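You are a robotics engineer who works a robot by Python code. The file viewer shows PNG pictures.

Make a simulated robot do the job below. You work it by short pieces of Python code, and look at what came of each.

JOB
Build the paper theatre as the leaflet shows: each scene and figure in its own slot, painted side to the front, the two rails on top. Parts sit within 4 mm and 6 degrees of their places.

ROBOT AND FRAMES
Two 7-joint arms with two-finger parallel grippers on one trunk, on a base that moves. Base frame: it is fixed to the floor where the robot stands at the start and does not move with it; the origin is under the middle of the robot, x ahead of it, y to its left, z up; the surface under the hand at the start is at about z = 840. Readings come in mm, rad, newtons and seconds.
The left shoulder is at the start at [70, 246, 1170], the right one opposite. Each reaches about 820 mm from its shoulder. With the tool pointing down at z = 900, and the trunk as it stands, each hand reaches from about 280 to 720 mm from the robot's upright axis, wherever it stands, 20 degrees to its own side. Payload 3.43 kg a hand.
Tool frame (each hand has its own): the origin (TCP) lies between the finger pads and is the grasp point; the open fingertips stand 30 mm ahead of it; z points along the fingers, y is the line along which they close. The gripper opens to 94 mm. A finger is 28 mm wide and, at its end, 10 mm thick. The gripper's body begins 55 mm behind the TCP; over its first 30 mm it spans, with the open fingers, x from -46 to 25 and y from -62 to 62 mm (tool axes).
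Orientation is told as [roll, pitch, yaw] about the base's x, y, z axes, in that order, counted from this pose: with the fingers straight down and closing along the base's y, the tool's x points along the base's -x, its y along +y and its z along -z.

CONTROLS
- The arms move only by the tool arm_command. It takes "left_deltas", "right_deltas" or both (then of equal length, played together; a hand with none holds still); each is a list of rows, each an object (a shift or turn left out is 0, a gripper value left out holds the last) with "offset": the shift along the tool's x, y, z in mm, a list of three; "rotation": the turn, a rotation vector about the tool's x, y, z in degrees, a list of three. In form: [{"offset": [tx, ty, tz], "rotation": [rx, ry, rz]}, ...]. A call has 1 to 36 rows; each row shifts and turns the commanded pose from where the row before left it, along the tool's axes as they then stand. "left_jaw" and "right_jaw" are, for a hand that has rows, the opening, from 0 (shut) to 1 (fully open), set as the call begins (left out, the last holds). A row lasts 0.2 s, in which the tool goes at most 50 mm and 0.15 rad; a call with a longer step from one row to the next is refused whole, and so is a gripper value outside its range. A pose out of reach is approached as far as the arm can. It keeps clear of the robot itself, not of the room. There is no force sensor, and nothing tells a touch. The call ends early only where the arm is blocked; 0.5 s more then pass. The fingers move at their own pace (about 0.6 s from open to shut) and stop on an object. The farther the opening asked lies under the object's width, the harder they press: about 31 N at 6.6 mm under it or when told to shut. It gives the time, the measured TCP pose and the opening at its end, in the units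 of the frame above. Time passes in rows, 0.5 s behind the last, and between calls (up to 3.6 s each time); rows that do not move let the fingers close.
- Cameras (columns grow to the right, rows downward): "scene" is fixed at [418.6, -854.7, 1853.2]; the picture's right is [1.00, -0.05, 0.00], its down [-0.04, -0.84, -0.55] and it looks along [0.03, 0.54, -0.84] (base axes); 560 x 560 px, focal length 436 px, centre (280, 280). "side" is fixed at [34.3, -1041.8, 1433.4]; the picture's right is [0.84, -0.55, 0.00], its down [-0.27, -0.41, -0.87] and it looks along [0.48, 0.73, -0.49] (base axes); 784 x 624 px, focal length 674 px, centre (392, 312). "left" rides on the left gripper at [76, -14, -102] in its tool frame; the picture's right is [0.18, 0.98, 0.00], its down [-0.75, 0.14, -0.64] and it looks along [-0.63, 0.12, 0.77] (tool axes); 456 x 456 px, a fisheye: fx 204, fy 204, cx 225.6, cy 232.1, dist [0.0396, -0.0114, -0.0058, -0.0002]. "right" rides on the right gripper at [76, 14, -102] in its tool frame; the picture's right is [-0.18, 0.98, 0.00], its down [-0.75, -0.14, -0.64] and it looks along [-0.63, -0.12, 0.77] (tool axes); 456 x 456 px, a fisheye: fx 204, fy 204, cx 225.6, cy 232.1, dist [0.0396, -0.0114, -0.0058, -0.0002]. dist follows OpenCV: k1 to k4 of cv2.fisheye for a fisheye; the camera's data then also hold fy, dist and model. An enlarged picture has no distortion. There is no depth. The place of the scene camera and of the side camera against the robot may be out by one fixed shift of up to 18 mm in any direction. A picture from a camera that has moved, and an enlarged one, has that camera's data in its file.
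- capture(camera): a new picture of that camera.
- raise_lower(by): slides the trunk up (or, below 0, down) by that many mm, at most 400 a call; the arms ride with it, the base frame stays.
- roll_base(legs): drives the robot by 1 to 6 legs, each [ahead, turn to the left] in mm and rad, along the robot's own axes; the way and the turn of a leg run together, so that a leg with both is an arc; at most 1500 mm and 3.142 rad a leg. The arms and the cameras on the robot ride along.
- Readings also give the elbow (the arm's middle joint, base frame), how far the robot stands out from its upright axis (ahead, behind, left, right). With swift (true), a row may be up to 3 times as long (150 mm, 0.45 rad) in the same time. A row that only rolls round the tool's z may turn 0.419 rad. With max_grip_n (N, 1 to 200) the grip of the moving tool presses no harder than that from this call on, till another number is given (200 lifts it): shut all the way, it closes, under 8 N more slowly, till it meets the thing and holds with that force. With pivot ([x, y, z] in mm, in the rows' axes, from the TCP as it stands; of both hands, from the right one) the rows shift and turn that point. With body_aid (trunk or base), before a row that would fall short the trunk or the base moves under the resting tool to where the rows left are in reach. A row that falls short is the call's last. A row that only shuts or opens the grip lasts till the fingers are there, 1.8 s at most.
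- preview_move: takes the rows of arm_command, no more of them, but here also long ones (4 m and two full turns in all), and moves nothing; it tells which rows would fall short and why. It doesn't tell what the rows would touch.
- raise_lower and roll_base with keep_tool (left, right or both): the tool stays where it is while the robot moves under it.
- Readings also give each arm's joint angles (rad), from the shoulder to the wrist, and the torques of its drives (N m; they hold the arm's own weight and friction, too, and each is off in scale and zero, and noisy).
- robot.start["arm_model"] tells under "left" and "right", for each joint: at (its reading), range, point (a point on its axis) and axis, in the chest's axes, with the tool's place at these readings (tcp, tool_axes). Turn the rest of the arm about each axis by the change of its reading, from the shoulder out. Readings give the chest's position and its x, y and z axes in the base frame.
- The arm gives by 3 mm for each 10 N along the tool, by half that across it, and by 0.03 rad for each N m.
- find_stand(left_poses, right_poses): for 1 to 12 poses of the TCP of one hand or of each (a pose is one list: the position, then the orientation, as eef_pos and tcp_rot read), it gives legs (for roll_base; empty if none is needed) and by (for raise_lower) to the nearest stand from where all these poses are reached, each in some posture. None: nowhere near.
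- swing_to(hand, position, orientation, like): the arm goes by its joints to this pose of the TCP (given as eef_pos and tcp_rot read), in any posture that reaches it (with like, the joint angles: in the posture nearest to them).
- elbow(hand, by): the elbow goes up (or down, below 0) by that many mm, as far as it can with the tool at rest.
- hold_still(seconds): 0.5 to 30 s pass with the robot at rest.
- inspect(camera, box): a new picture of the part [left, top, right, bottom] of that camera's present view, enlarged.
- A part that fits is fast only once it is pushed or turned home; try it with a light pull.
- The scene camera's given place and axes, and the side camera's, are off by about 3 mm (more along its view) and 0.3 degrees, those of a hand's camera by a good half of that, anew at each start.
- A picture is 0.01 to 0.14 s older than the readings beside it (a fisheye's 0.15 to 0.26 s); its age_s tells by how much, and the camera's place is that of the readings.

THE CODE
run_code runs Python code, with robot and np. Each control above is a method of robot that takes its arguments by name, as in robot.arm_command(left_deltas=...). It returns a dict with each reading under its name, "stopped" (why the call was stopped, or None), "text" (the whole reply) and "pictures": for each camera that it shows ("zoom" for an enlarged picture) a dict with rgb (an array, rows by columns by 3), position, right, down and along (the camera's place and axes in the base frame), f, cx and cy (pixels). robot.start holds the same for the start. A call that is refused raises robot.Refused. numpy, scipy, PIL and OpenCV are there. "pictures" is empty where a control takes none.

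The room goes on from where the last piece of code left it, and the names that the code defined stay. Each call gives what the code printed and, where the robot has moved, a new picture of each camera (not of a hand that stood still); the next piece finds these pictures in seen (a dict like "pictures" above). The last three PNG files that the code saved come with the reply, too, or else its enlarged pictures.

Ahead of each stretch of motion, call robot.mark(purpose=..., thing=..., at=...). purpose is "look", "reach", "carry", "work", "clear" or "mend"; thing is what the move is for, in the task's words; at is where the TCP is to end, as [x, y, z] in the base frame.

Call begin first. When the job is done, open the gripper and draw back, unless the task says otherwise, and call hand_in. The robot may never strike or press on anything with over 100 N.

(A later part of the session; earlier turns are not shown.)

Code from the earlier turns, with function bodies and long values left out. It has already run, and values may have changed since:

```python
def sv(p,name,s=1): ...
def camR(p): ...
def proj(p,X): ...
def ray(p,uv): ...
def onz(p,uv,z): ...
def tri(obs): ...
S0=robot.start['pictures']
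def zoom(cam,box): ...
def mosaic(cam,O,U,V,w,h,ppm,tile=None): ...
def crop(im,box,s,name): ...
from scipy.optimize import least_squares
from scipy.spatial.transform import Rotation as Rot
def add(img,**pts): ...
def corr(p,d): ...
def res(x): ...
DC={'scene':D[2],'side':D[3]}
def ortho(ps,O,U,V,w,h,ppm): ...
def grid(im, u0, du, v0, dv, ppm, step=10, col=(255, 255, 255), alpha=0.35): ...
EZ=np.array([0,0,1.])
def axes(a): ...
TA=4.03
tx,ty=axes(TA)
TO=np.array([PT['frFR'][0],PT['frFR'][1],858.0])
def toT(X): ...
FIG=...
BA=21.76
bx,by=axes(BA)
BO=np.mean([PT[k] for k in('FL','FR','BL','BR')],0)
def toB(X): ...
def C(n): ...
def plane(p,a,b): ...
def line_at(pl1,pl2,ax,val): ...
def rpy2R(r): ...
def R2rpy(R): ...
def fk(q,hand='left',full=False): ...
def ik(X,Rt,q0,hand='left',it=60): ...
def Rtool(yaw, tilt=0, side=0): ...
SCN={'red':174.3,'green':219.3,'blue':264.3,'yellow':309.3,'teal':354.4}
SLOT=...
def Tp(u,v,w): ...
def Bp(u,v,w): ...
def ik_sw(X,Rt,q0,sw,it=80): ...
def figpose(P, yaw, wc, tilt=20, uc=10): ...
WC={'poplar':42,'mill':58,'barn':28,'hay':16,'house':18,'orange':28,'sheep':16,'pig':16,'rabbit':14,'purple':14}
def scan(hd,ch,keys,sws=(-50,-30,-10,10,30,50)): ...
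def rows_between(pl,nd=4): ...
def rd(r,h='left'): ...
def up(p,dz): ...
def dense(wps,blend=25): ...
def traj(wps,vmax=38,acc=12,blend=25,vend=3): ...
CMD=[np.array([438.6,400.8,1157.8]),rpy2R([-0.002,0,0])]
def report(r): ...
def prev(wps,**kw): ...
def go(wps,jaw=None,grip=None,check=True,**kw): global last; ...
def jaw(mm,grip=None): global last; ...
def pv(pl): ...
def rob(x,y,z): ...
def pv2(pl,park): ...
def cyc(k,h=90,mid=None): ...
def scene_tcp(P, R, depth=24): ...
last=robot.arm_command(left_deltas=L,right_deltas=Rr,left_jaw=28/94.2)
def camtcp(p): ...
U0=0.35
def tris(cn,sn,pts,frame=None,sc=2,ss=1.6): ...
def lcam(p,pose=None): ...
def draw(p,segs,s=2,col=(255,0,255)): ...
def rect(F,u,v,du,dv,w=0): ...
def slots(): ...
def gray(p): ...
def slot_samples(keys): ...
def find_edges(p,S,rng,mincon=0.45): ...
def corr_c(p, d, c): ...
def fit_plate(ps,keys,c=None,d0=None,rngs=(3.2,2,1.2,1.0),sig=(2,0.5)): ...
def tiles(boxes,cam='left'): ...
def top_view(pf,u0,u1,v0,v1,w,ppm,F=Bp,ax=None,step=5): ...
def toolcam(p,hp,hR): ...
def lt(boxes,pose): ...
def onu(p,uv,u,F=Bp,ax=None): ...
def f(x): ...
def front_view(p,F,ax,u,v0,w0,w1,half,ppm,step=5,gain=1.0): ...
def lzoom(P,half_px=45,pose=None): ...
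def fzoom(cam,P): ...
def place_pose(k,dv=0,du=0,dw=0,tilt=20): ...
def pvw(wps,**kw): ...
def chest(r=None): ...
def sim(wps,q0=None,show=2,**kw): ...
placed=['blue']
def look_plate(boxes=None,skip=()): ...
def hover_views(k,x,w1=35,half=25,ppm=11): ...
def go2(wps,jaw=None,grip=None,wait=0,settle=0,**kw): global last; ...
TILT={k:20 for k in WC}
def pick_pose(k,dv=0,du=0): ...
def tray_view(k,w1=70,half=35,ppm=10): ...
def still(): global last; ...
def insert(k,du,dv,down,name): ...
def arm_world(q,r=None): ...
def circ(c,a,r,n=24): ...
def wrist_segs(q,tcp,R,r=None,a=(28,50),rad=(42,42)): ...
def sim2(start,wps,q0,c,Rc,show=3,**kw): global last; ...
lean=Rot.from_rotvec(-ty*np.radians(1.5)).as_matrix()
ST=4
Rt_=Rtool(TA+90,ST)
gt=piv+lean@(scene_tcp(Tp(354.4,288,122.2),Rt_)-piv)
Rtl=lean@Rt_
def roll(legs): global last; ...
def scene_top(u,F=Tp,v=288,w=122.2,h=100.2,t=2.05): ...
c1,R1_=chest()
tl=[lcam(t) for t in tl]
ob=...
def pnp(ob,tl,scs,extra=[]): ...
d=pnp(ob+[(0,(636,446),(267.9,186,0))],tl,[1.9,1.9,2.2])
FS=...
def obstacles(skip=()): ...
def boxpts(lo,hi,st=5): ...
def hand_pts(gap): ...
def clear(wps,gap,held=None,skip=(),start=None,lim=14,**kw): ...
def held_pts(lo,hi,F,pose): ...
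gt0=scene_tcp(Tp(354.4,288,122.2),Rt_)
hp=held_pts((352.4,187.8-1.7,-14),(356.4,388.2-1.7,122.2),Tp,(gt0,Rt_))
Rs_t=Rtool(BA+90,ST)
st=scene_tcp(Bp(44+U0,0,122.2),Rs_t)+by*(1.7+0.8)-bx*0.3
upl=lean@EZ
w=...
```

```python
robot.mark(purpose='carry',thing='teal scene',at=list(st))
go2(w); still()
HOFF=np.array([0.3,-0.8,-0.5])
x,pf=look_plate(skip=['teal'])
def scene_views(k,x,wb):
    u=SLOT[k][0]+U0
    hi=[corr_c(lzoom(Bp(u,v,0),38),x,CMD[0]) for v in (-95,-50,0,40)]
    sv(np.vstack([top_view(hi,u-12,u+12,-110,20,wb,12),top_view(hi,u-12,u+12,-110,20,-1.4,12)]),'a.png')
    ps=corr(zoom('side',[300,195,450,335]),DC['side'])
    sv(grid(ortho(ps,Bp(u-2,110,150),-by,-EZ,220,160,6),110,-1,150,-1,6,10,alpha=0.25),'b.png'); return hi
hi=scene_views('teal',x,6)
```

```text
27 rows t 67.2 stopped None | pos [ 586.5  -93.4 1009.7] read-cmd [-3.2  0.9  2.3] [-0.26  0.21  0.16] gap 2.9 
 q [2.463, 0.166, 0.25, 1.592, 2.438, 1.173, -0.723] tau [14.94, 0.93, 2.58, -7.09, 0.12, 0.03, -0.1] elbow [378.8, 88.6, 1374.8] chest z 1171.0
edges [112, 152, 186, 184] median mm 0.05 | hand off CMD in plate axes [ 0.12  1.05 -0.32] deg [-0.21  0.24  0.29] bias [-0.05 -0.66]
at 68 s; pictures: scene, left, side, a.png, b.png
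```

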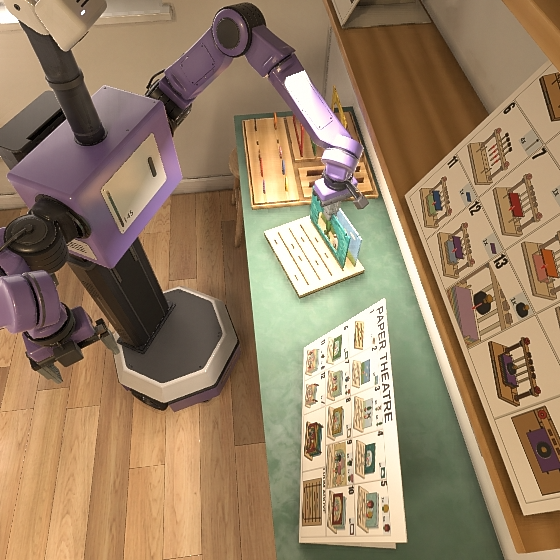

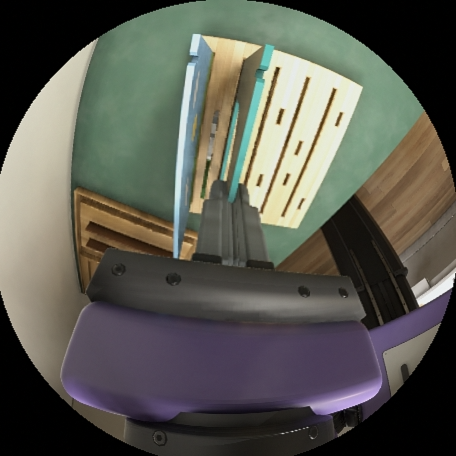

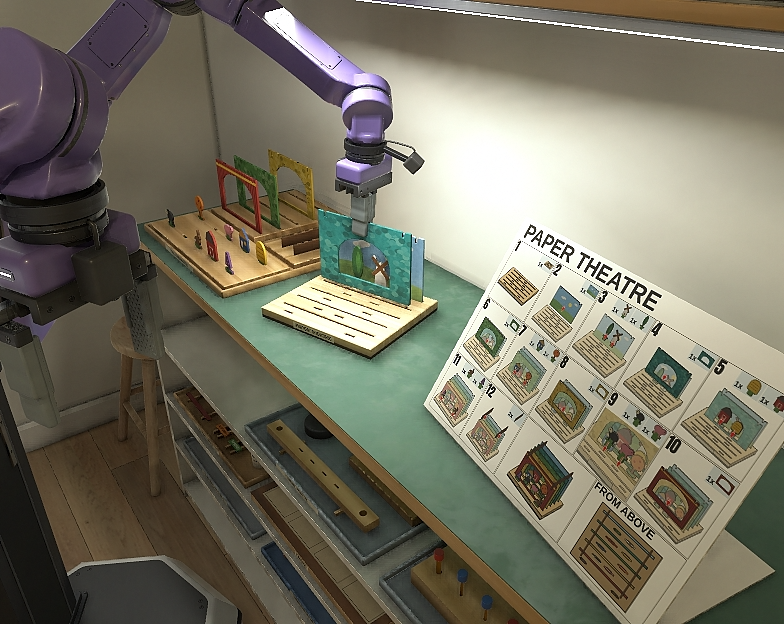

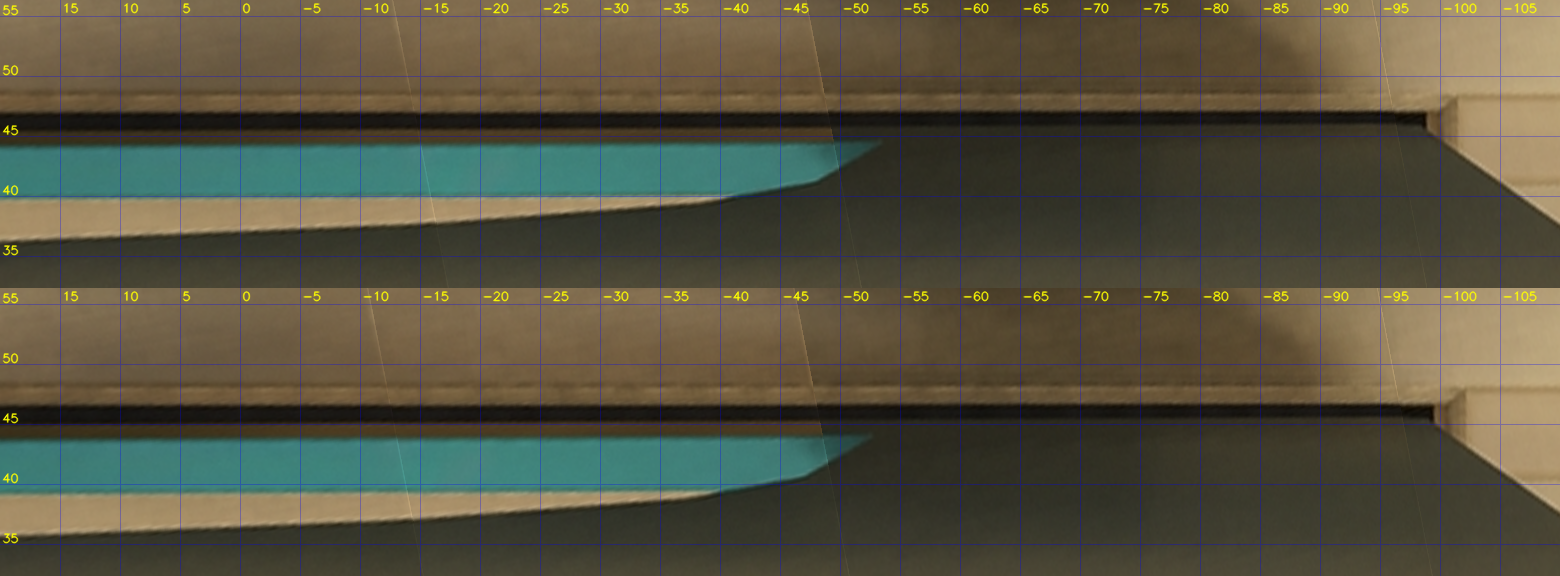

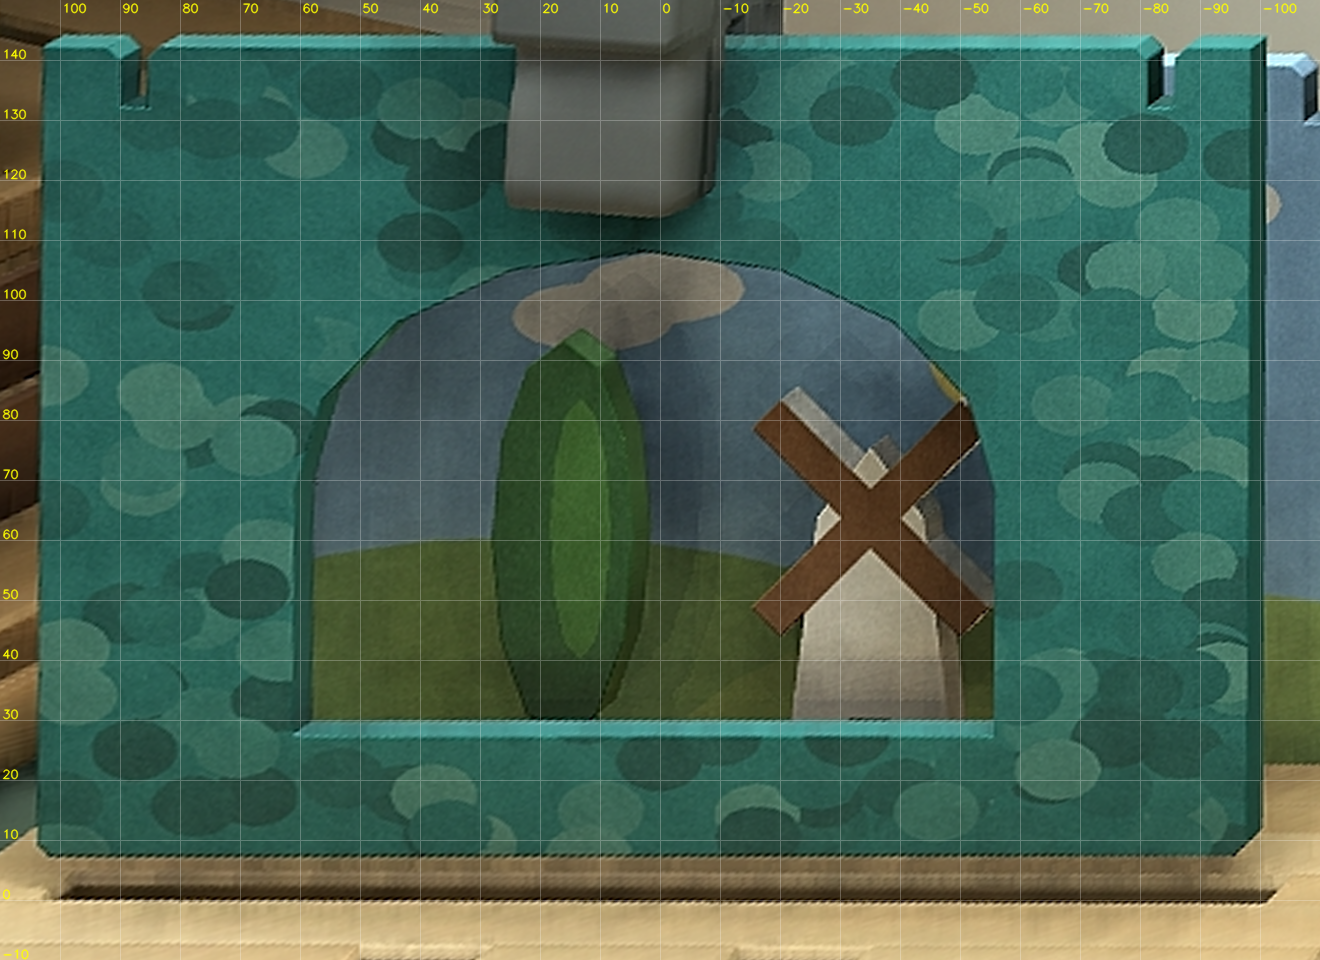

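```python
def scene_insert(k,du,dv,rot,down,name,first=None):
    u=SLOT[k][0]+U0; c=Bp(u,0,6); Rd=Rot.from_rotvec(np.radians(bx*rot[0]+by*rot[1]+EZ*rot[2])).as_matrix()
    X=c+Rd@(CMD[0]-c)+bx*du+by*dv; R=Rd@CMD[1]
    robot.mark(purpose='carry',thing=name,at=list(X-EZ*down))
    go2([(X-EZ*2.5,R,1,2),(X-EZ*(first or 11),R,0,3)]+([] if first else [(X-EZ*down,R,0,5)]))
    side_scene(k)
def side_scene(k):
    u=SLOT[k][0]+U0; ps=fzoom('side',Bp(u,0,65)); q=proj(corr(S0['side'],DC['side']),[Bp(u,s_,w_) for s_ in (-112,112) for w_ in (-10,150)])
    ps=corr(zoom('side',[*q.min(0),*q.max(0)]),DC['side'])
    sv(grid(ortho(ps,Bp(u-2,110,150),-by,-EZ,220,160,6),110,-1,150,-1,6,10,alpha=0.25),'b.png')
scene_insert('teal',0.75,-2.2,(0,-0.3,-0.25),20.5,'teal scene',first=13)
```

```text
6 rows t 70.2 stopped None | pos [586.7 -95.7 997.2] read-cmd [-3.8  0.6  2.8] [ 0.03 -0.04 -0.09] gap 2.9 
 q [2.435, 0.161, 0.251, 1.593, 2.431, 1.14, -0.7] tau [15.99, 1.15, 2.77, -6.72, 0.07, -0.1, -0.13] elbow [385.2, 82.9, 1369.5] chest z 1171.0
at 70 s; pictures: scene, left, side, b.png
```

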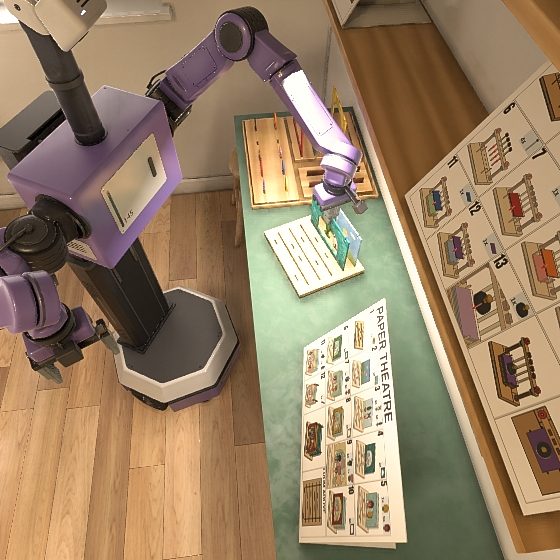

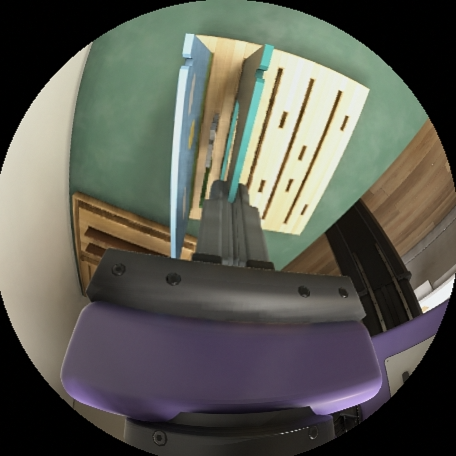

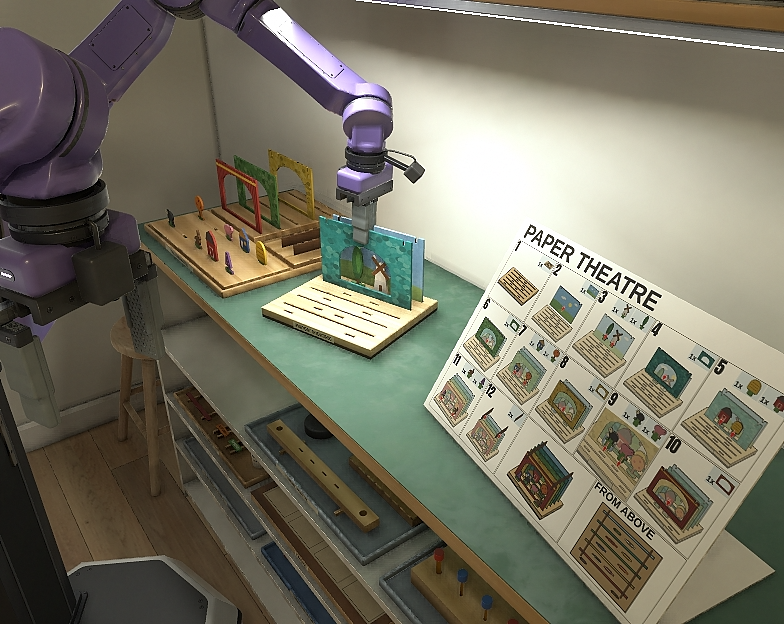

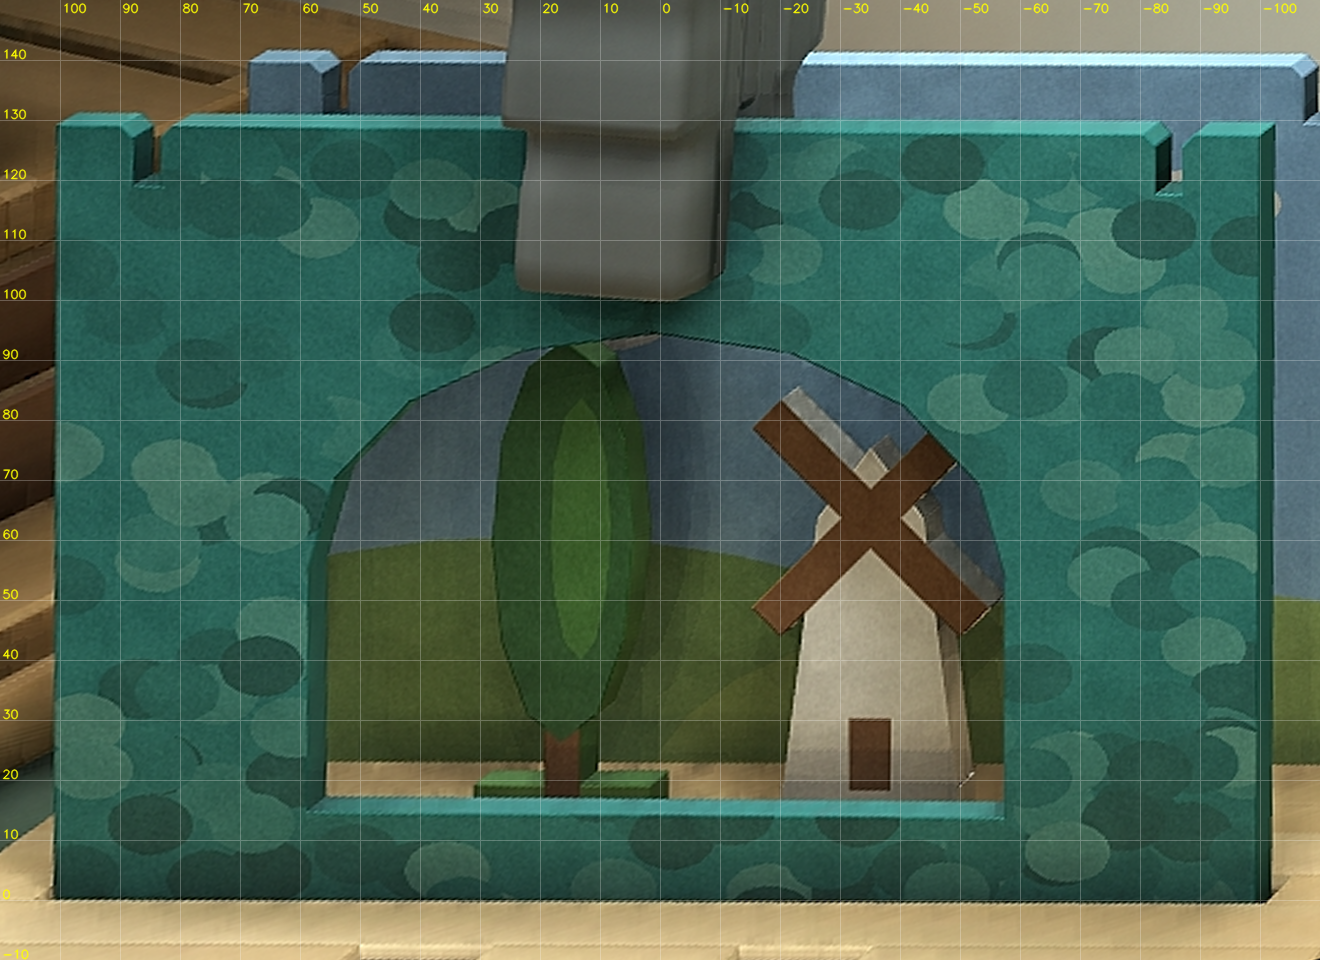

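```python
robot.mark(purpose='carry',thing='teal scene',at=list(CMD[0]-EZ*7.5))
go2([(CMD[0]-EZ*7.5,CMD[1],0,4)])
side_scene('teal')
```

```text
2 rows t 70.9 stopped None | pos [587.1 -95.4 990.3] read-cmd [-3.4  0.9  3.4] [ 0.03 -0.04 -0.09] gap 2.9 
 q [2.423, 0.159, 0.253, 1.593, 2.429, 1.124, -0.689] tau [15.51, 0.26, 2.81, -6.84, 0.01, -0.1, -0.09] elbow [388.6, 83.0, 1367.8] chest z 1171.0
at 71 s; pictures: scene, left, side, b.png
```

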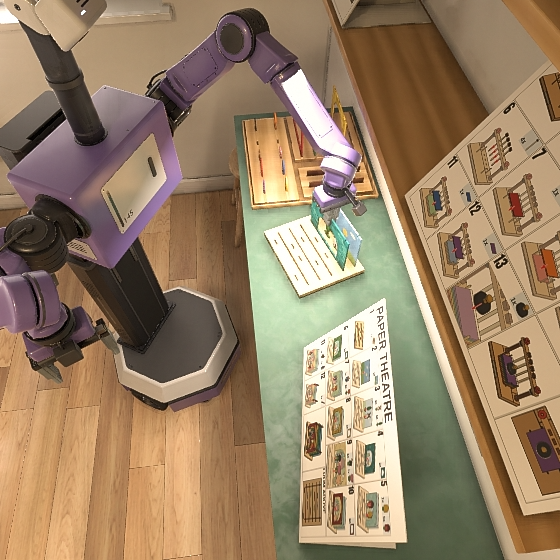

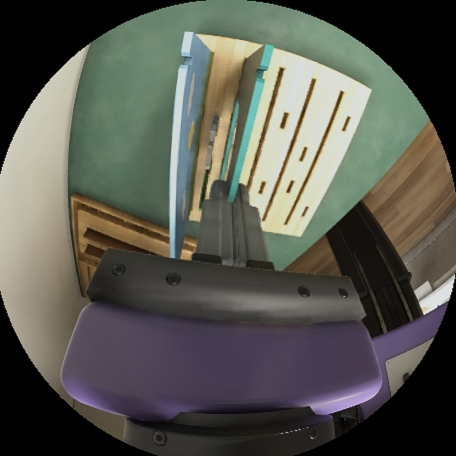

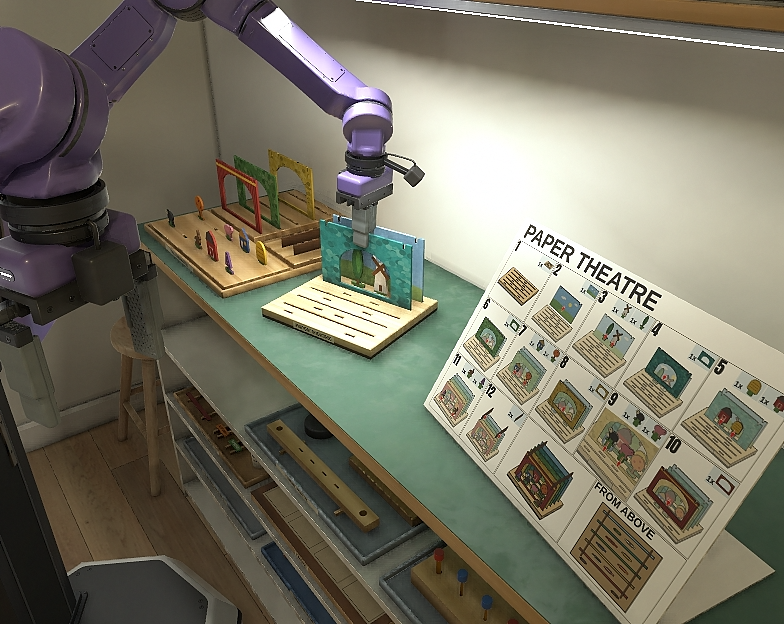

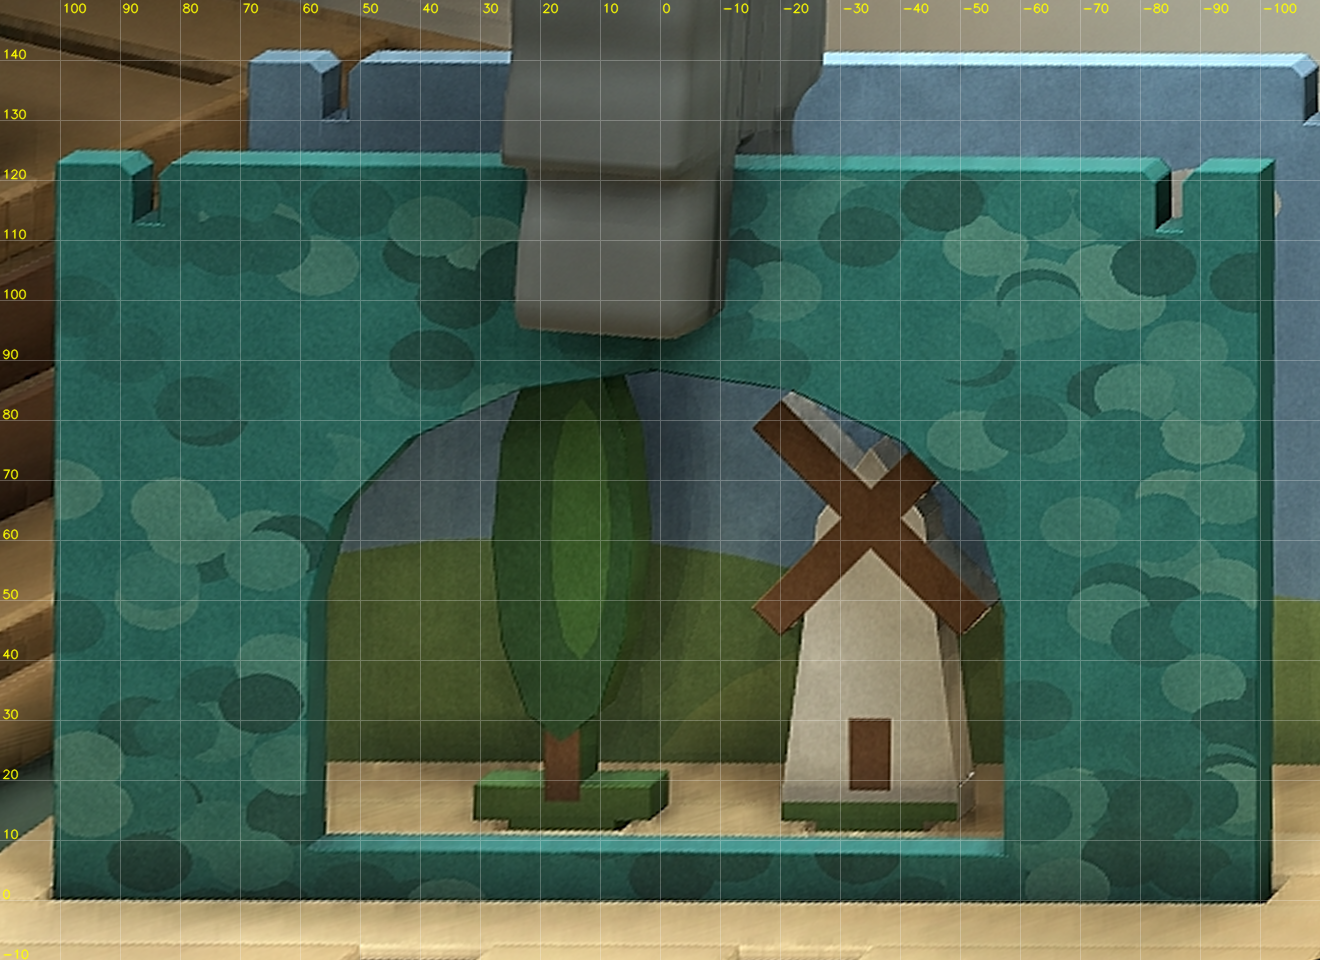

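```python
robot.mark(purpose='clear',thing='teal scene',at=list(CMD[0]+EZ*45))
go2([(CMD[0]+EZ*45,CMD[1],0,20)],jaw=22,wait=2)
placed.append('teal')
def roll(legs):
    global last
    c0,R0_=chest(); robot.roll_base(legs=legs); still(); c1,R1_=chest()
    a=np.arctan2(R1_[1,0],R1_[0,0])-np.arctan2(R0_[1,0],R0_[0,0]); Rd=Rot.from_euler('z',a).as_matrix()
    d=CMD[0]-c0; X=c1+Rd@d; X[2]=CMD[0][2]; CMD[0],CMD[1]=X,Rd@CMD[1]
    print('chest',c0,'->',c1,'turn',np.degrees(a).round(2)); report(last)
WC.update(hay=16,barn=30,house=22,orange=31)
G,RG=pick_pose('hay')
robot.mark(purpose='reach',thing='haystack figure',at=list(G))
roll([[-125,0]])
last=robot.raise_lower(by=65); CMD[0]=CMD[0]+EZ*65; still(); report(last)
x,pf=look_plate()
```

```text
6 rows t 72.8 stopped None | pos [ 587.8  -95.4 1035.6] read-cmd [-2.7  0.9  3.7] [ 0.03 -0.04 -0.09] gap 22.0 
 q [2.503, 0.175, 0.269, 1.578, 2.402, 1.244, -0.742] tau [14.87, -0.04, 3.17, -7.5, 0.11, 0.07, -0.15] elbow [375.0, 93.9, 1383.7] chest z 1171.0
chest [   9.2  -49.  1171. ] -> [-103.4    6.2 1170.2] turn 0.02
t 75.0 stopped None | pos [ 476.6  -39.  1033.5] read-cmd [-1.3  1.9  1.6] [-0.13 -0.1   0.06] gap 22.0 
 q [2.501, 0.175, 0.269, 1.578, 2.402, 1.244, -0.742] tau [15.16, 0.62, 2.87, -7.27, 0.17, -0.05, -0.04] elbow [261.9, 148.3, 1383.4] chest z 1170.2
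t 76.9 stopped None | pos [ 477.2  -40.3 1099.2] read-cmd [-0.7  0.6  2.3] [-0.03 -0.06  0.06] gap 22.0 
 q [2.501, 0.175, 0.267, 1.578, 2.402, 1.243, -0.742] tau [14.99, 0.61, 3.18, -7.19, 0.1, -0.01, -0.11] elbow [262.3, 149.1, 1447.6] chest z 1234.9
edges [256, 240] median mm 0.019 | hand off CMD in plate axes [ 1.14  1.49 -1.08] deg [ 0.04 -0.06  0.1 ] bias [-0.04 -0.65]
at 77 s; pictures: scene, right, left, side, 301_zoom.png, 302_zoom.png
```

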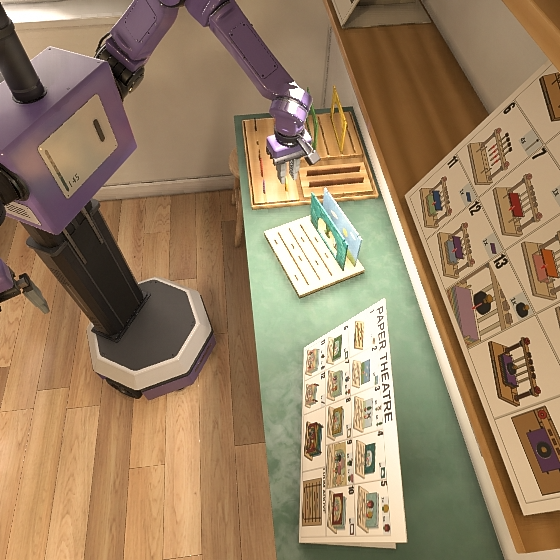

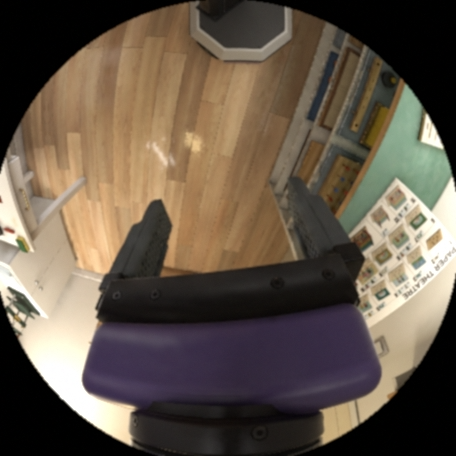

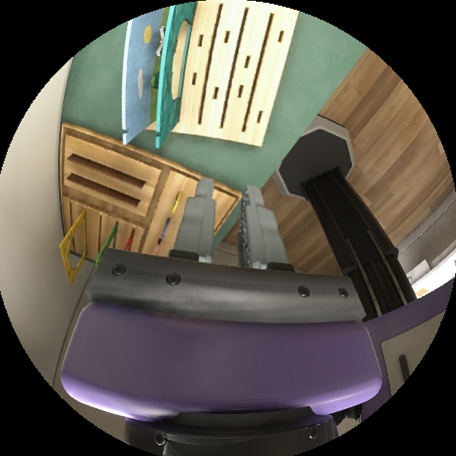

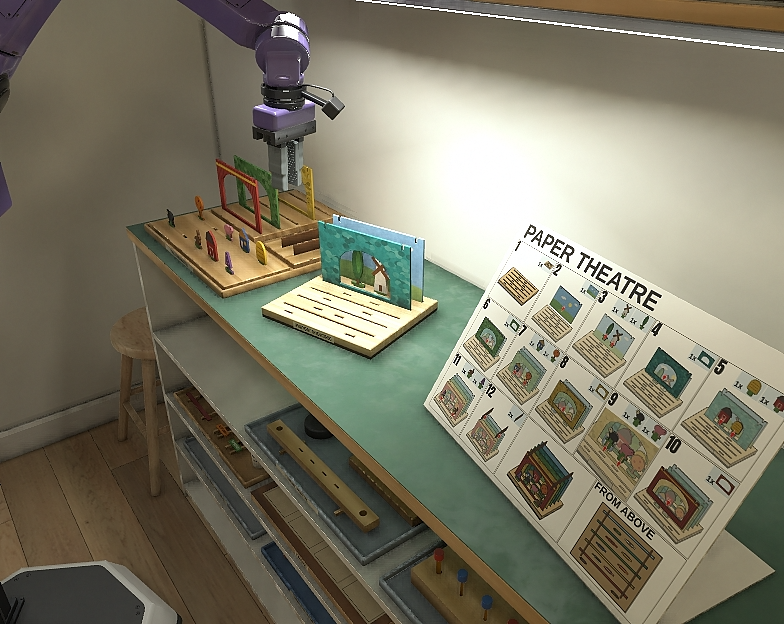

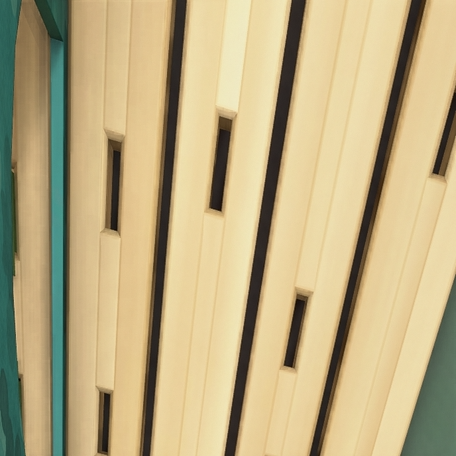

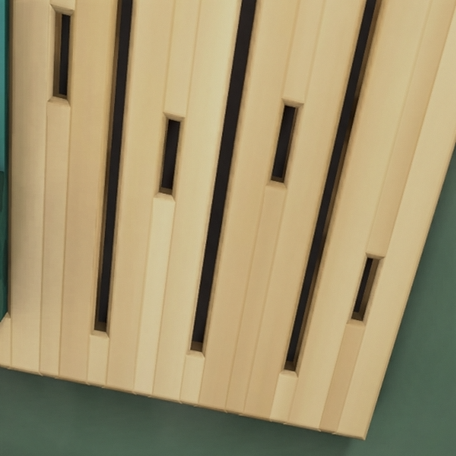

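```python
CMD[0]=CMD[0]+x[:3]; HOFF=np.zeros(3); UC=11
G,RG=pick_pose('hay'); Pp,RP=place_pose('hay')
w=[(G-RG[:,2]*85+EZ*10-ty*10,Rtool(TA+12,18),45),(G-RG[:,2]*20,RG,0,18)]
clear(w,52); print(pvw(w)); sim(w,show=4)
def carry_path(k,G,RG,Pp,RP,lift=70,mid=None,hov=18):
    return [(G+EZ*17,RG,0,10),(G+EZ*lift,RG,30)]+(mid or [])+[(Pp+EZ*62-bx*25+by*12,RP,35),(Pp+EZ*34-bx*1.5,RP,12),(Pp+EZ*hov,RP,0,14)]
def fig_held(k,G,RG):
    u,v=FIG[k]; a,b,h=FS[k]; return np.vstack([held_pts((u-2,v+a,0),(u+2,v+b,h),Tp,(G,RG)),held_pts((u-2,v-9,-14),(u+2,v+9,0),Tp,(G,RG))])
w2=carry_path('hay',G,RG,Pp,RP,lift=50,mid=[(Bp(-30,90,100),Rtool(17,22),50)])
clear(w2,38,fig_held('hay',G,RG),skip=['hay'],start=(G,RG)); print(pv([t[:2] for t in w]+[(G,RG)]+[t[:2] for t in w2]))
```

```text
rows 20
   ('finger', 'hay') 18:13 19:6 20:6
(20, 'every row is in reach')
1 [ 2.5   0.18  0.26  1.59  2.39  1.23 -0.76] elbow(chest) [265. 292. 211.]
5 [ 2.54  0.25  0.23  1.77  2.23  1.08 -1.03] elbow(chest) [254. 312. 216.]
9 [ 2.59  0.32  0.15  1.97  2.03  0.86 -1.29] elbow(chest) [240. 333. 220.]
13 [ 2.62  0.35  0.01  2.14  1.77  0.59 -1.49] elbow(chest) [232. 345. 221.]
17 [ 2.51  0.31 -0.11  2.16  1.47  0.33 -1.34] elbow(chest) [256. 337. 205.]
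20 [ 2.38  0.4  -0.1   2.09  1.05  0.33 -1.12] elbow(chest) [275. 362. 171.]
rows 16
   ('finger', 'tray') 1:9
   ('held', 'tray') 1:0 2:0 3:8
   ('finger', 'teal') 14:12 15:6 16:5
   ('held', 'plate') 15:13 16:4
   ('body', 'teal') 16:13
   ('held', 'teal') 16:14
every row is in reach
at 77 s; pictures: scene, side
```

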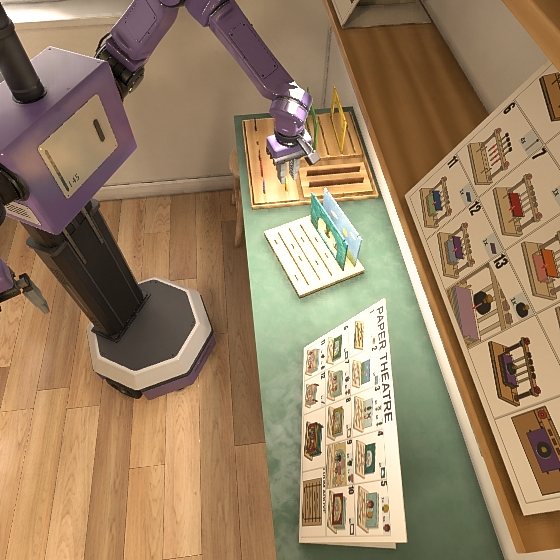

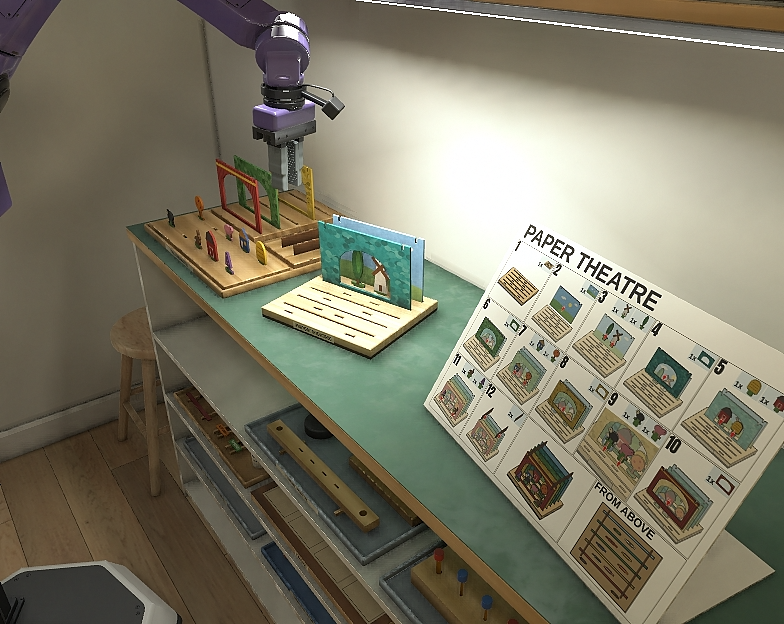

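```python
def theatre_tops(): return [rect(Bp,SLOT[k][0]+U0,0,2.05,100.2,121.3) for k in SCN if k in placed]
sv(draw(tiles([[110,20,210,160]])[0],theatre_tops(),2),'b.png')
TILT.update(hay=23,house=23,orange=22,barn=20)
G,RG=pick_pose('hay')
robot.mark(purpose='reach',thing='haystack figure',at=list(G))
go2([(G-RG[:,2]*85+EZ*10-ty*10,Rtool(TA+12,20),45),(G-RG[:,2]*20,RG,0,18)],jaw=52); still()
sv(tray_view('hay',55),'a.png')
```

```text
20 rows t 82.1 stopped None | pos [464.8 130.9 917.4] read-cmd [-1.  -2.   2.8] [-0.14 -0.22  0.03] gap 51.9 
 q [2.384, 0.41, -0.084, 2.129, 0.826, 0.412, -0.927] tau [11.84, -3.45, 2.33, -4.01, 0.11, 0.25, -0.06] elbow [305.2, 207.2, 1405.7] chest z 1234.9
at 83 s; pictures: scene, left, side, b.png, a.png
```

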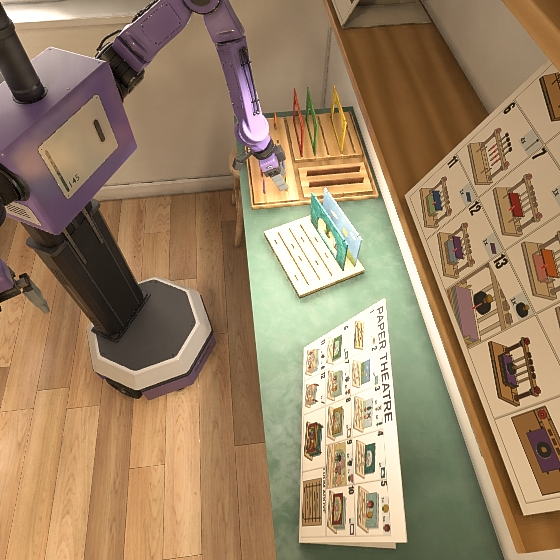

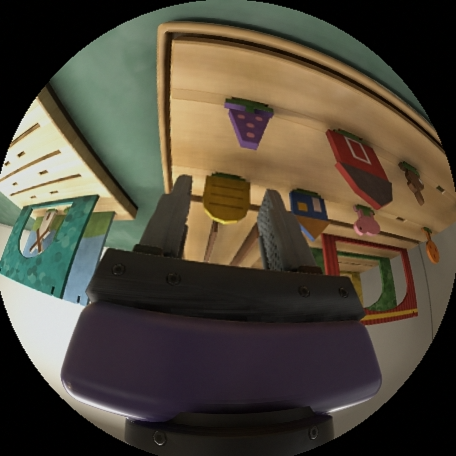

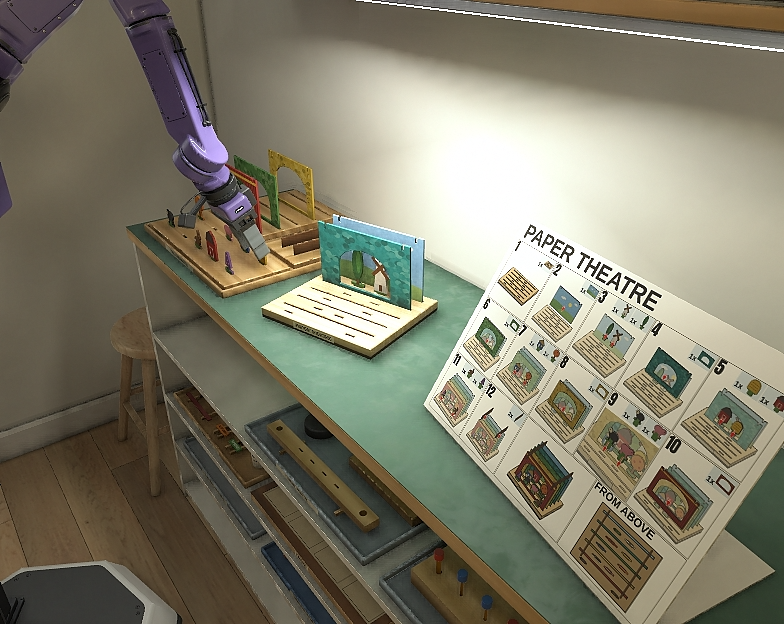

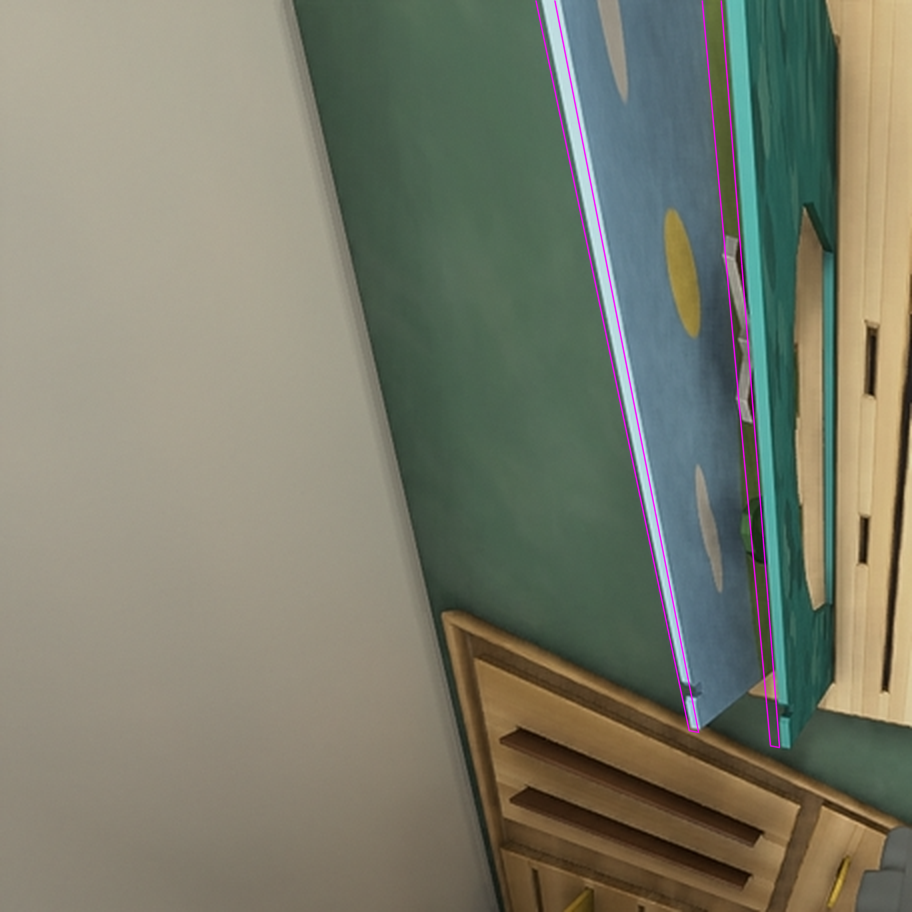

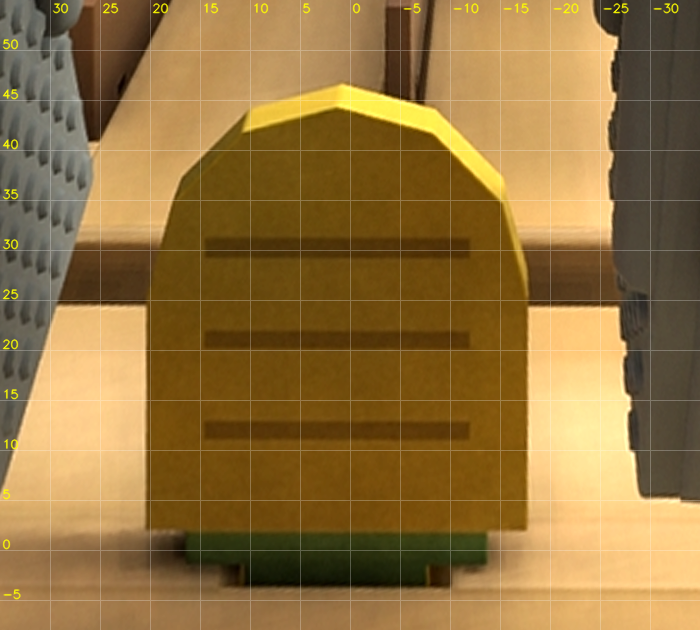

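```python
TOFF=np.array([0.3,-1.3,2.2]); UC=10.5
def pick_pose(k,dv=0,du=0,dw=0): 
    u,v=FIG[k]; return figpose(Tp(u+du-TOFF[0],v+dv-TOFF[1],dw-TOFF[2]),TA,WC[k],tilt=TILT[k],uc=UC)
G,RG=pick_pose('hay')
robot.mark(purpose='reach',thing='haystack figure',at=list(G))
go2([(G,RG,0,14)])
jaw(0,grip=14)
sv(tray_view('hay',55),'a.png')
```

```text
3 rows t 83.6 stopped None | pos [471.6 132.  897.5] read-cmd [-1.1 -2.7  3.6] [-0.14 -0.22  0.09] gap 51.9 
 q [2.302, 0.445, -0.059, 2.07, 0.768, 0.431, -0.908] tau [12.2, -2.59, 2.17, -3.48, 0.0, 0.19, -0.02] elbow [317.9, 214.4, 1384.5] chest z 1234.9
t 84.8 stopped None | pos [472.1 132.8 898. ] read-cmd [-0.6 -1.9  4.1] [-0.2  -0.11  0.06] gap 37.4 
 q [2.306, 0.445, -0.059, 2.072, 0.768, 0.431, -0.908] tau [12.92, -3.49, 2.34, -3.07, -0.02, 0.26, -0.04] elbow [318.9, 212.4, 1384.6] chest z 1234.9
at 85 s; pictures: scene, left, side, a.png
```

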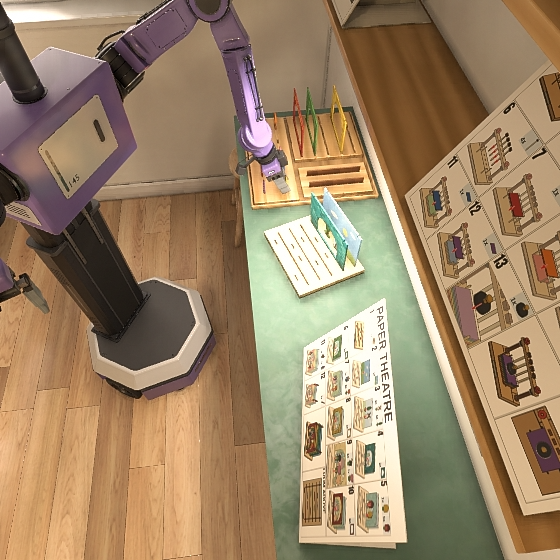

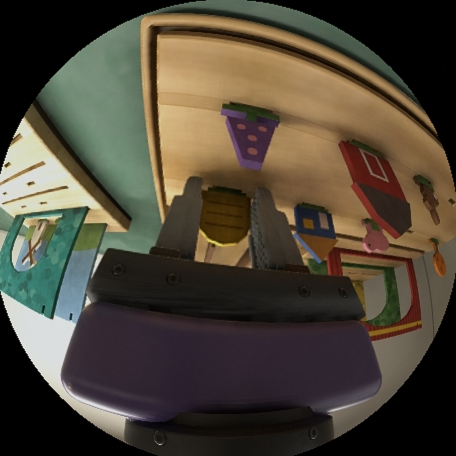

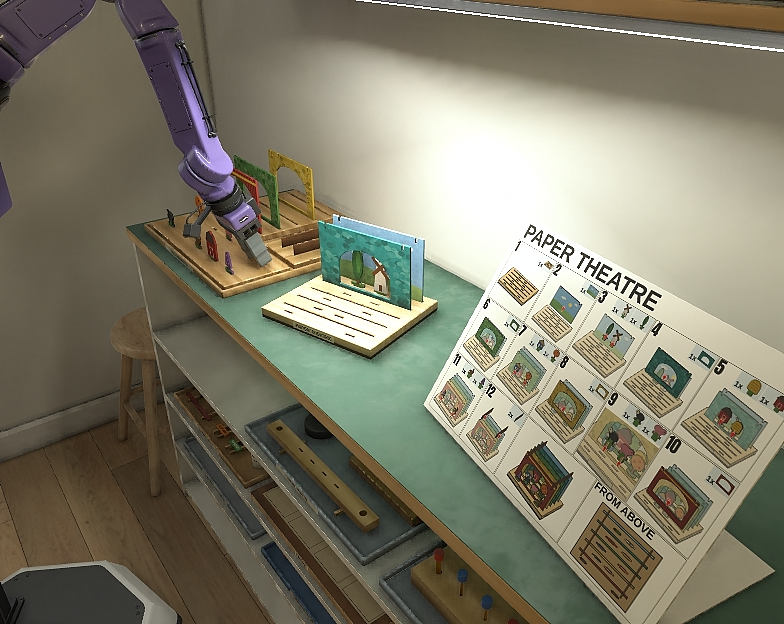

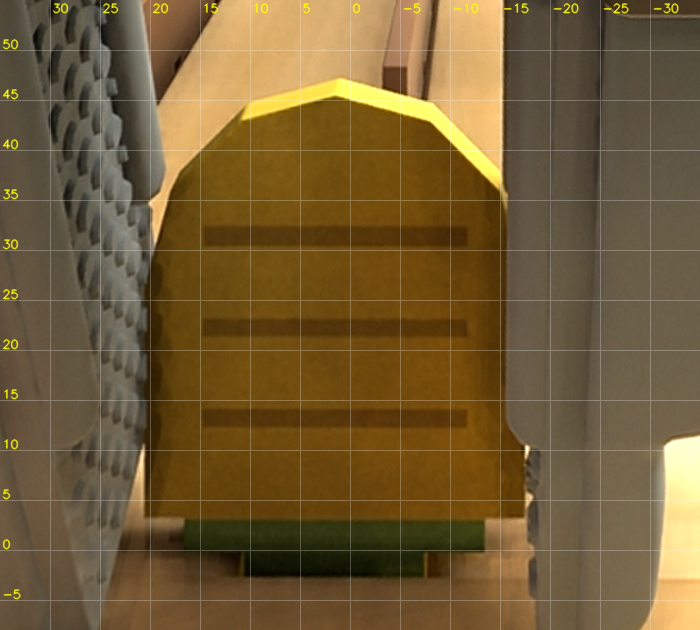

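```python
Pp,RP=place_pose('hay',dv=0.25,tilt=TILT['hay'])
w2=carry_path('hay',G,RG,Pp,RP,lift=50,mid=[(Bp(-30,90,100),Rtool(17,23),50)],hov=17.5)
robot.mark(purpose='carry',thing='haystack figure',at=list(Pp))
go2(w2); still()
x,pf=look_plate(skip=['hay'])
pv_=hover_views('hay',x)
```

```text
16 rows t 88.4 stopped None | pos [ 573.5 -141.8  918.5] read-cmd [-0.1 -2.   3.6] [ 0.05 -0.14 -0.39] gap 37.4 
 q [1.805, -0.084, 0.333, 0.935, 1.972, 0.991, -1.834] tau [18.91, 1.92, 2.1, -6.71, -0.18, -0.19, 0.0] elbow [309.8, 37.9, 1273.9] chest z 1235.4
edges [46, 30, 70, 74, 104, 151] median mm 0.022 | hand off CMD in plate axes [ 1.22 -2.47  0.77] deg [ 0.06 -0.27 -0.18] bias [-0.09 -0.67]
at 89 s; pictures: scene, left, side, a.png
```

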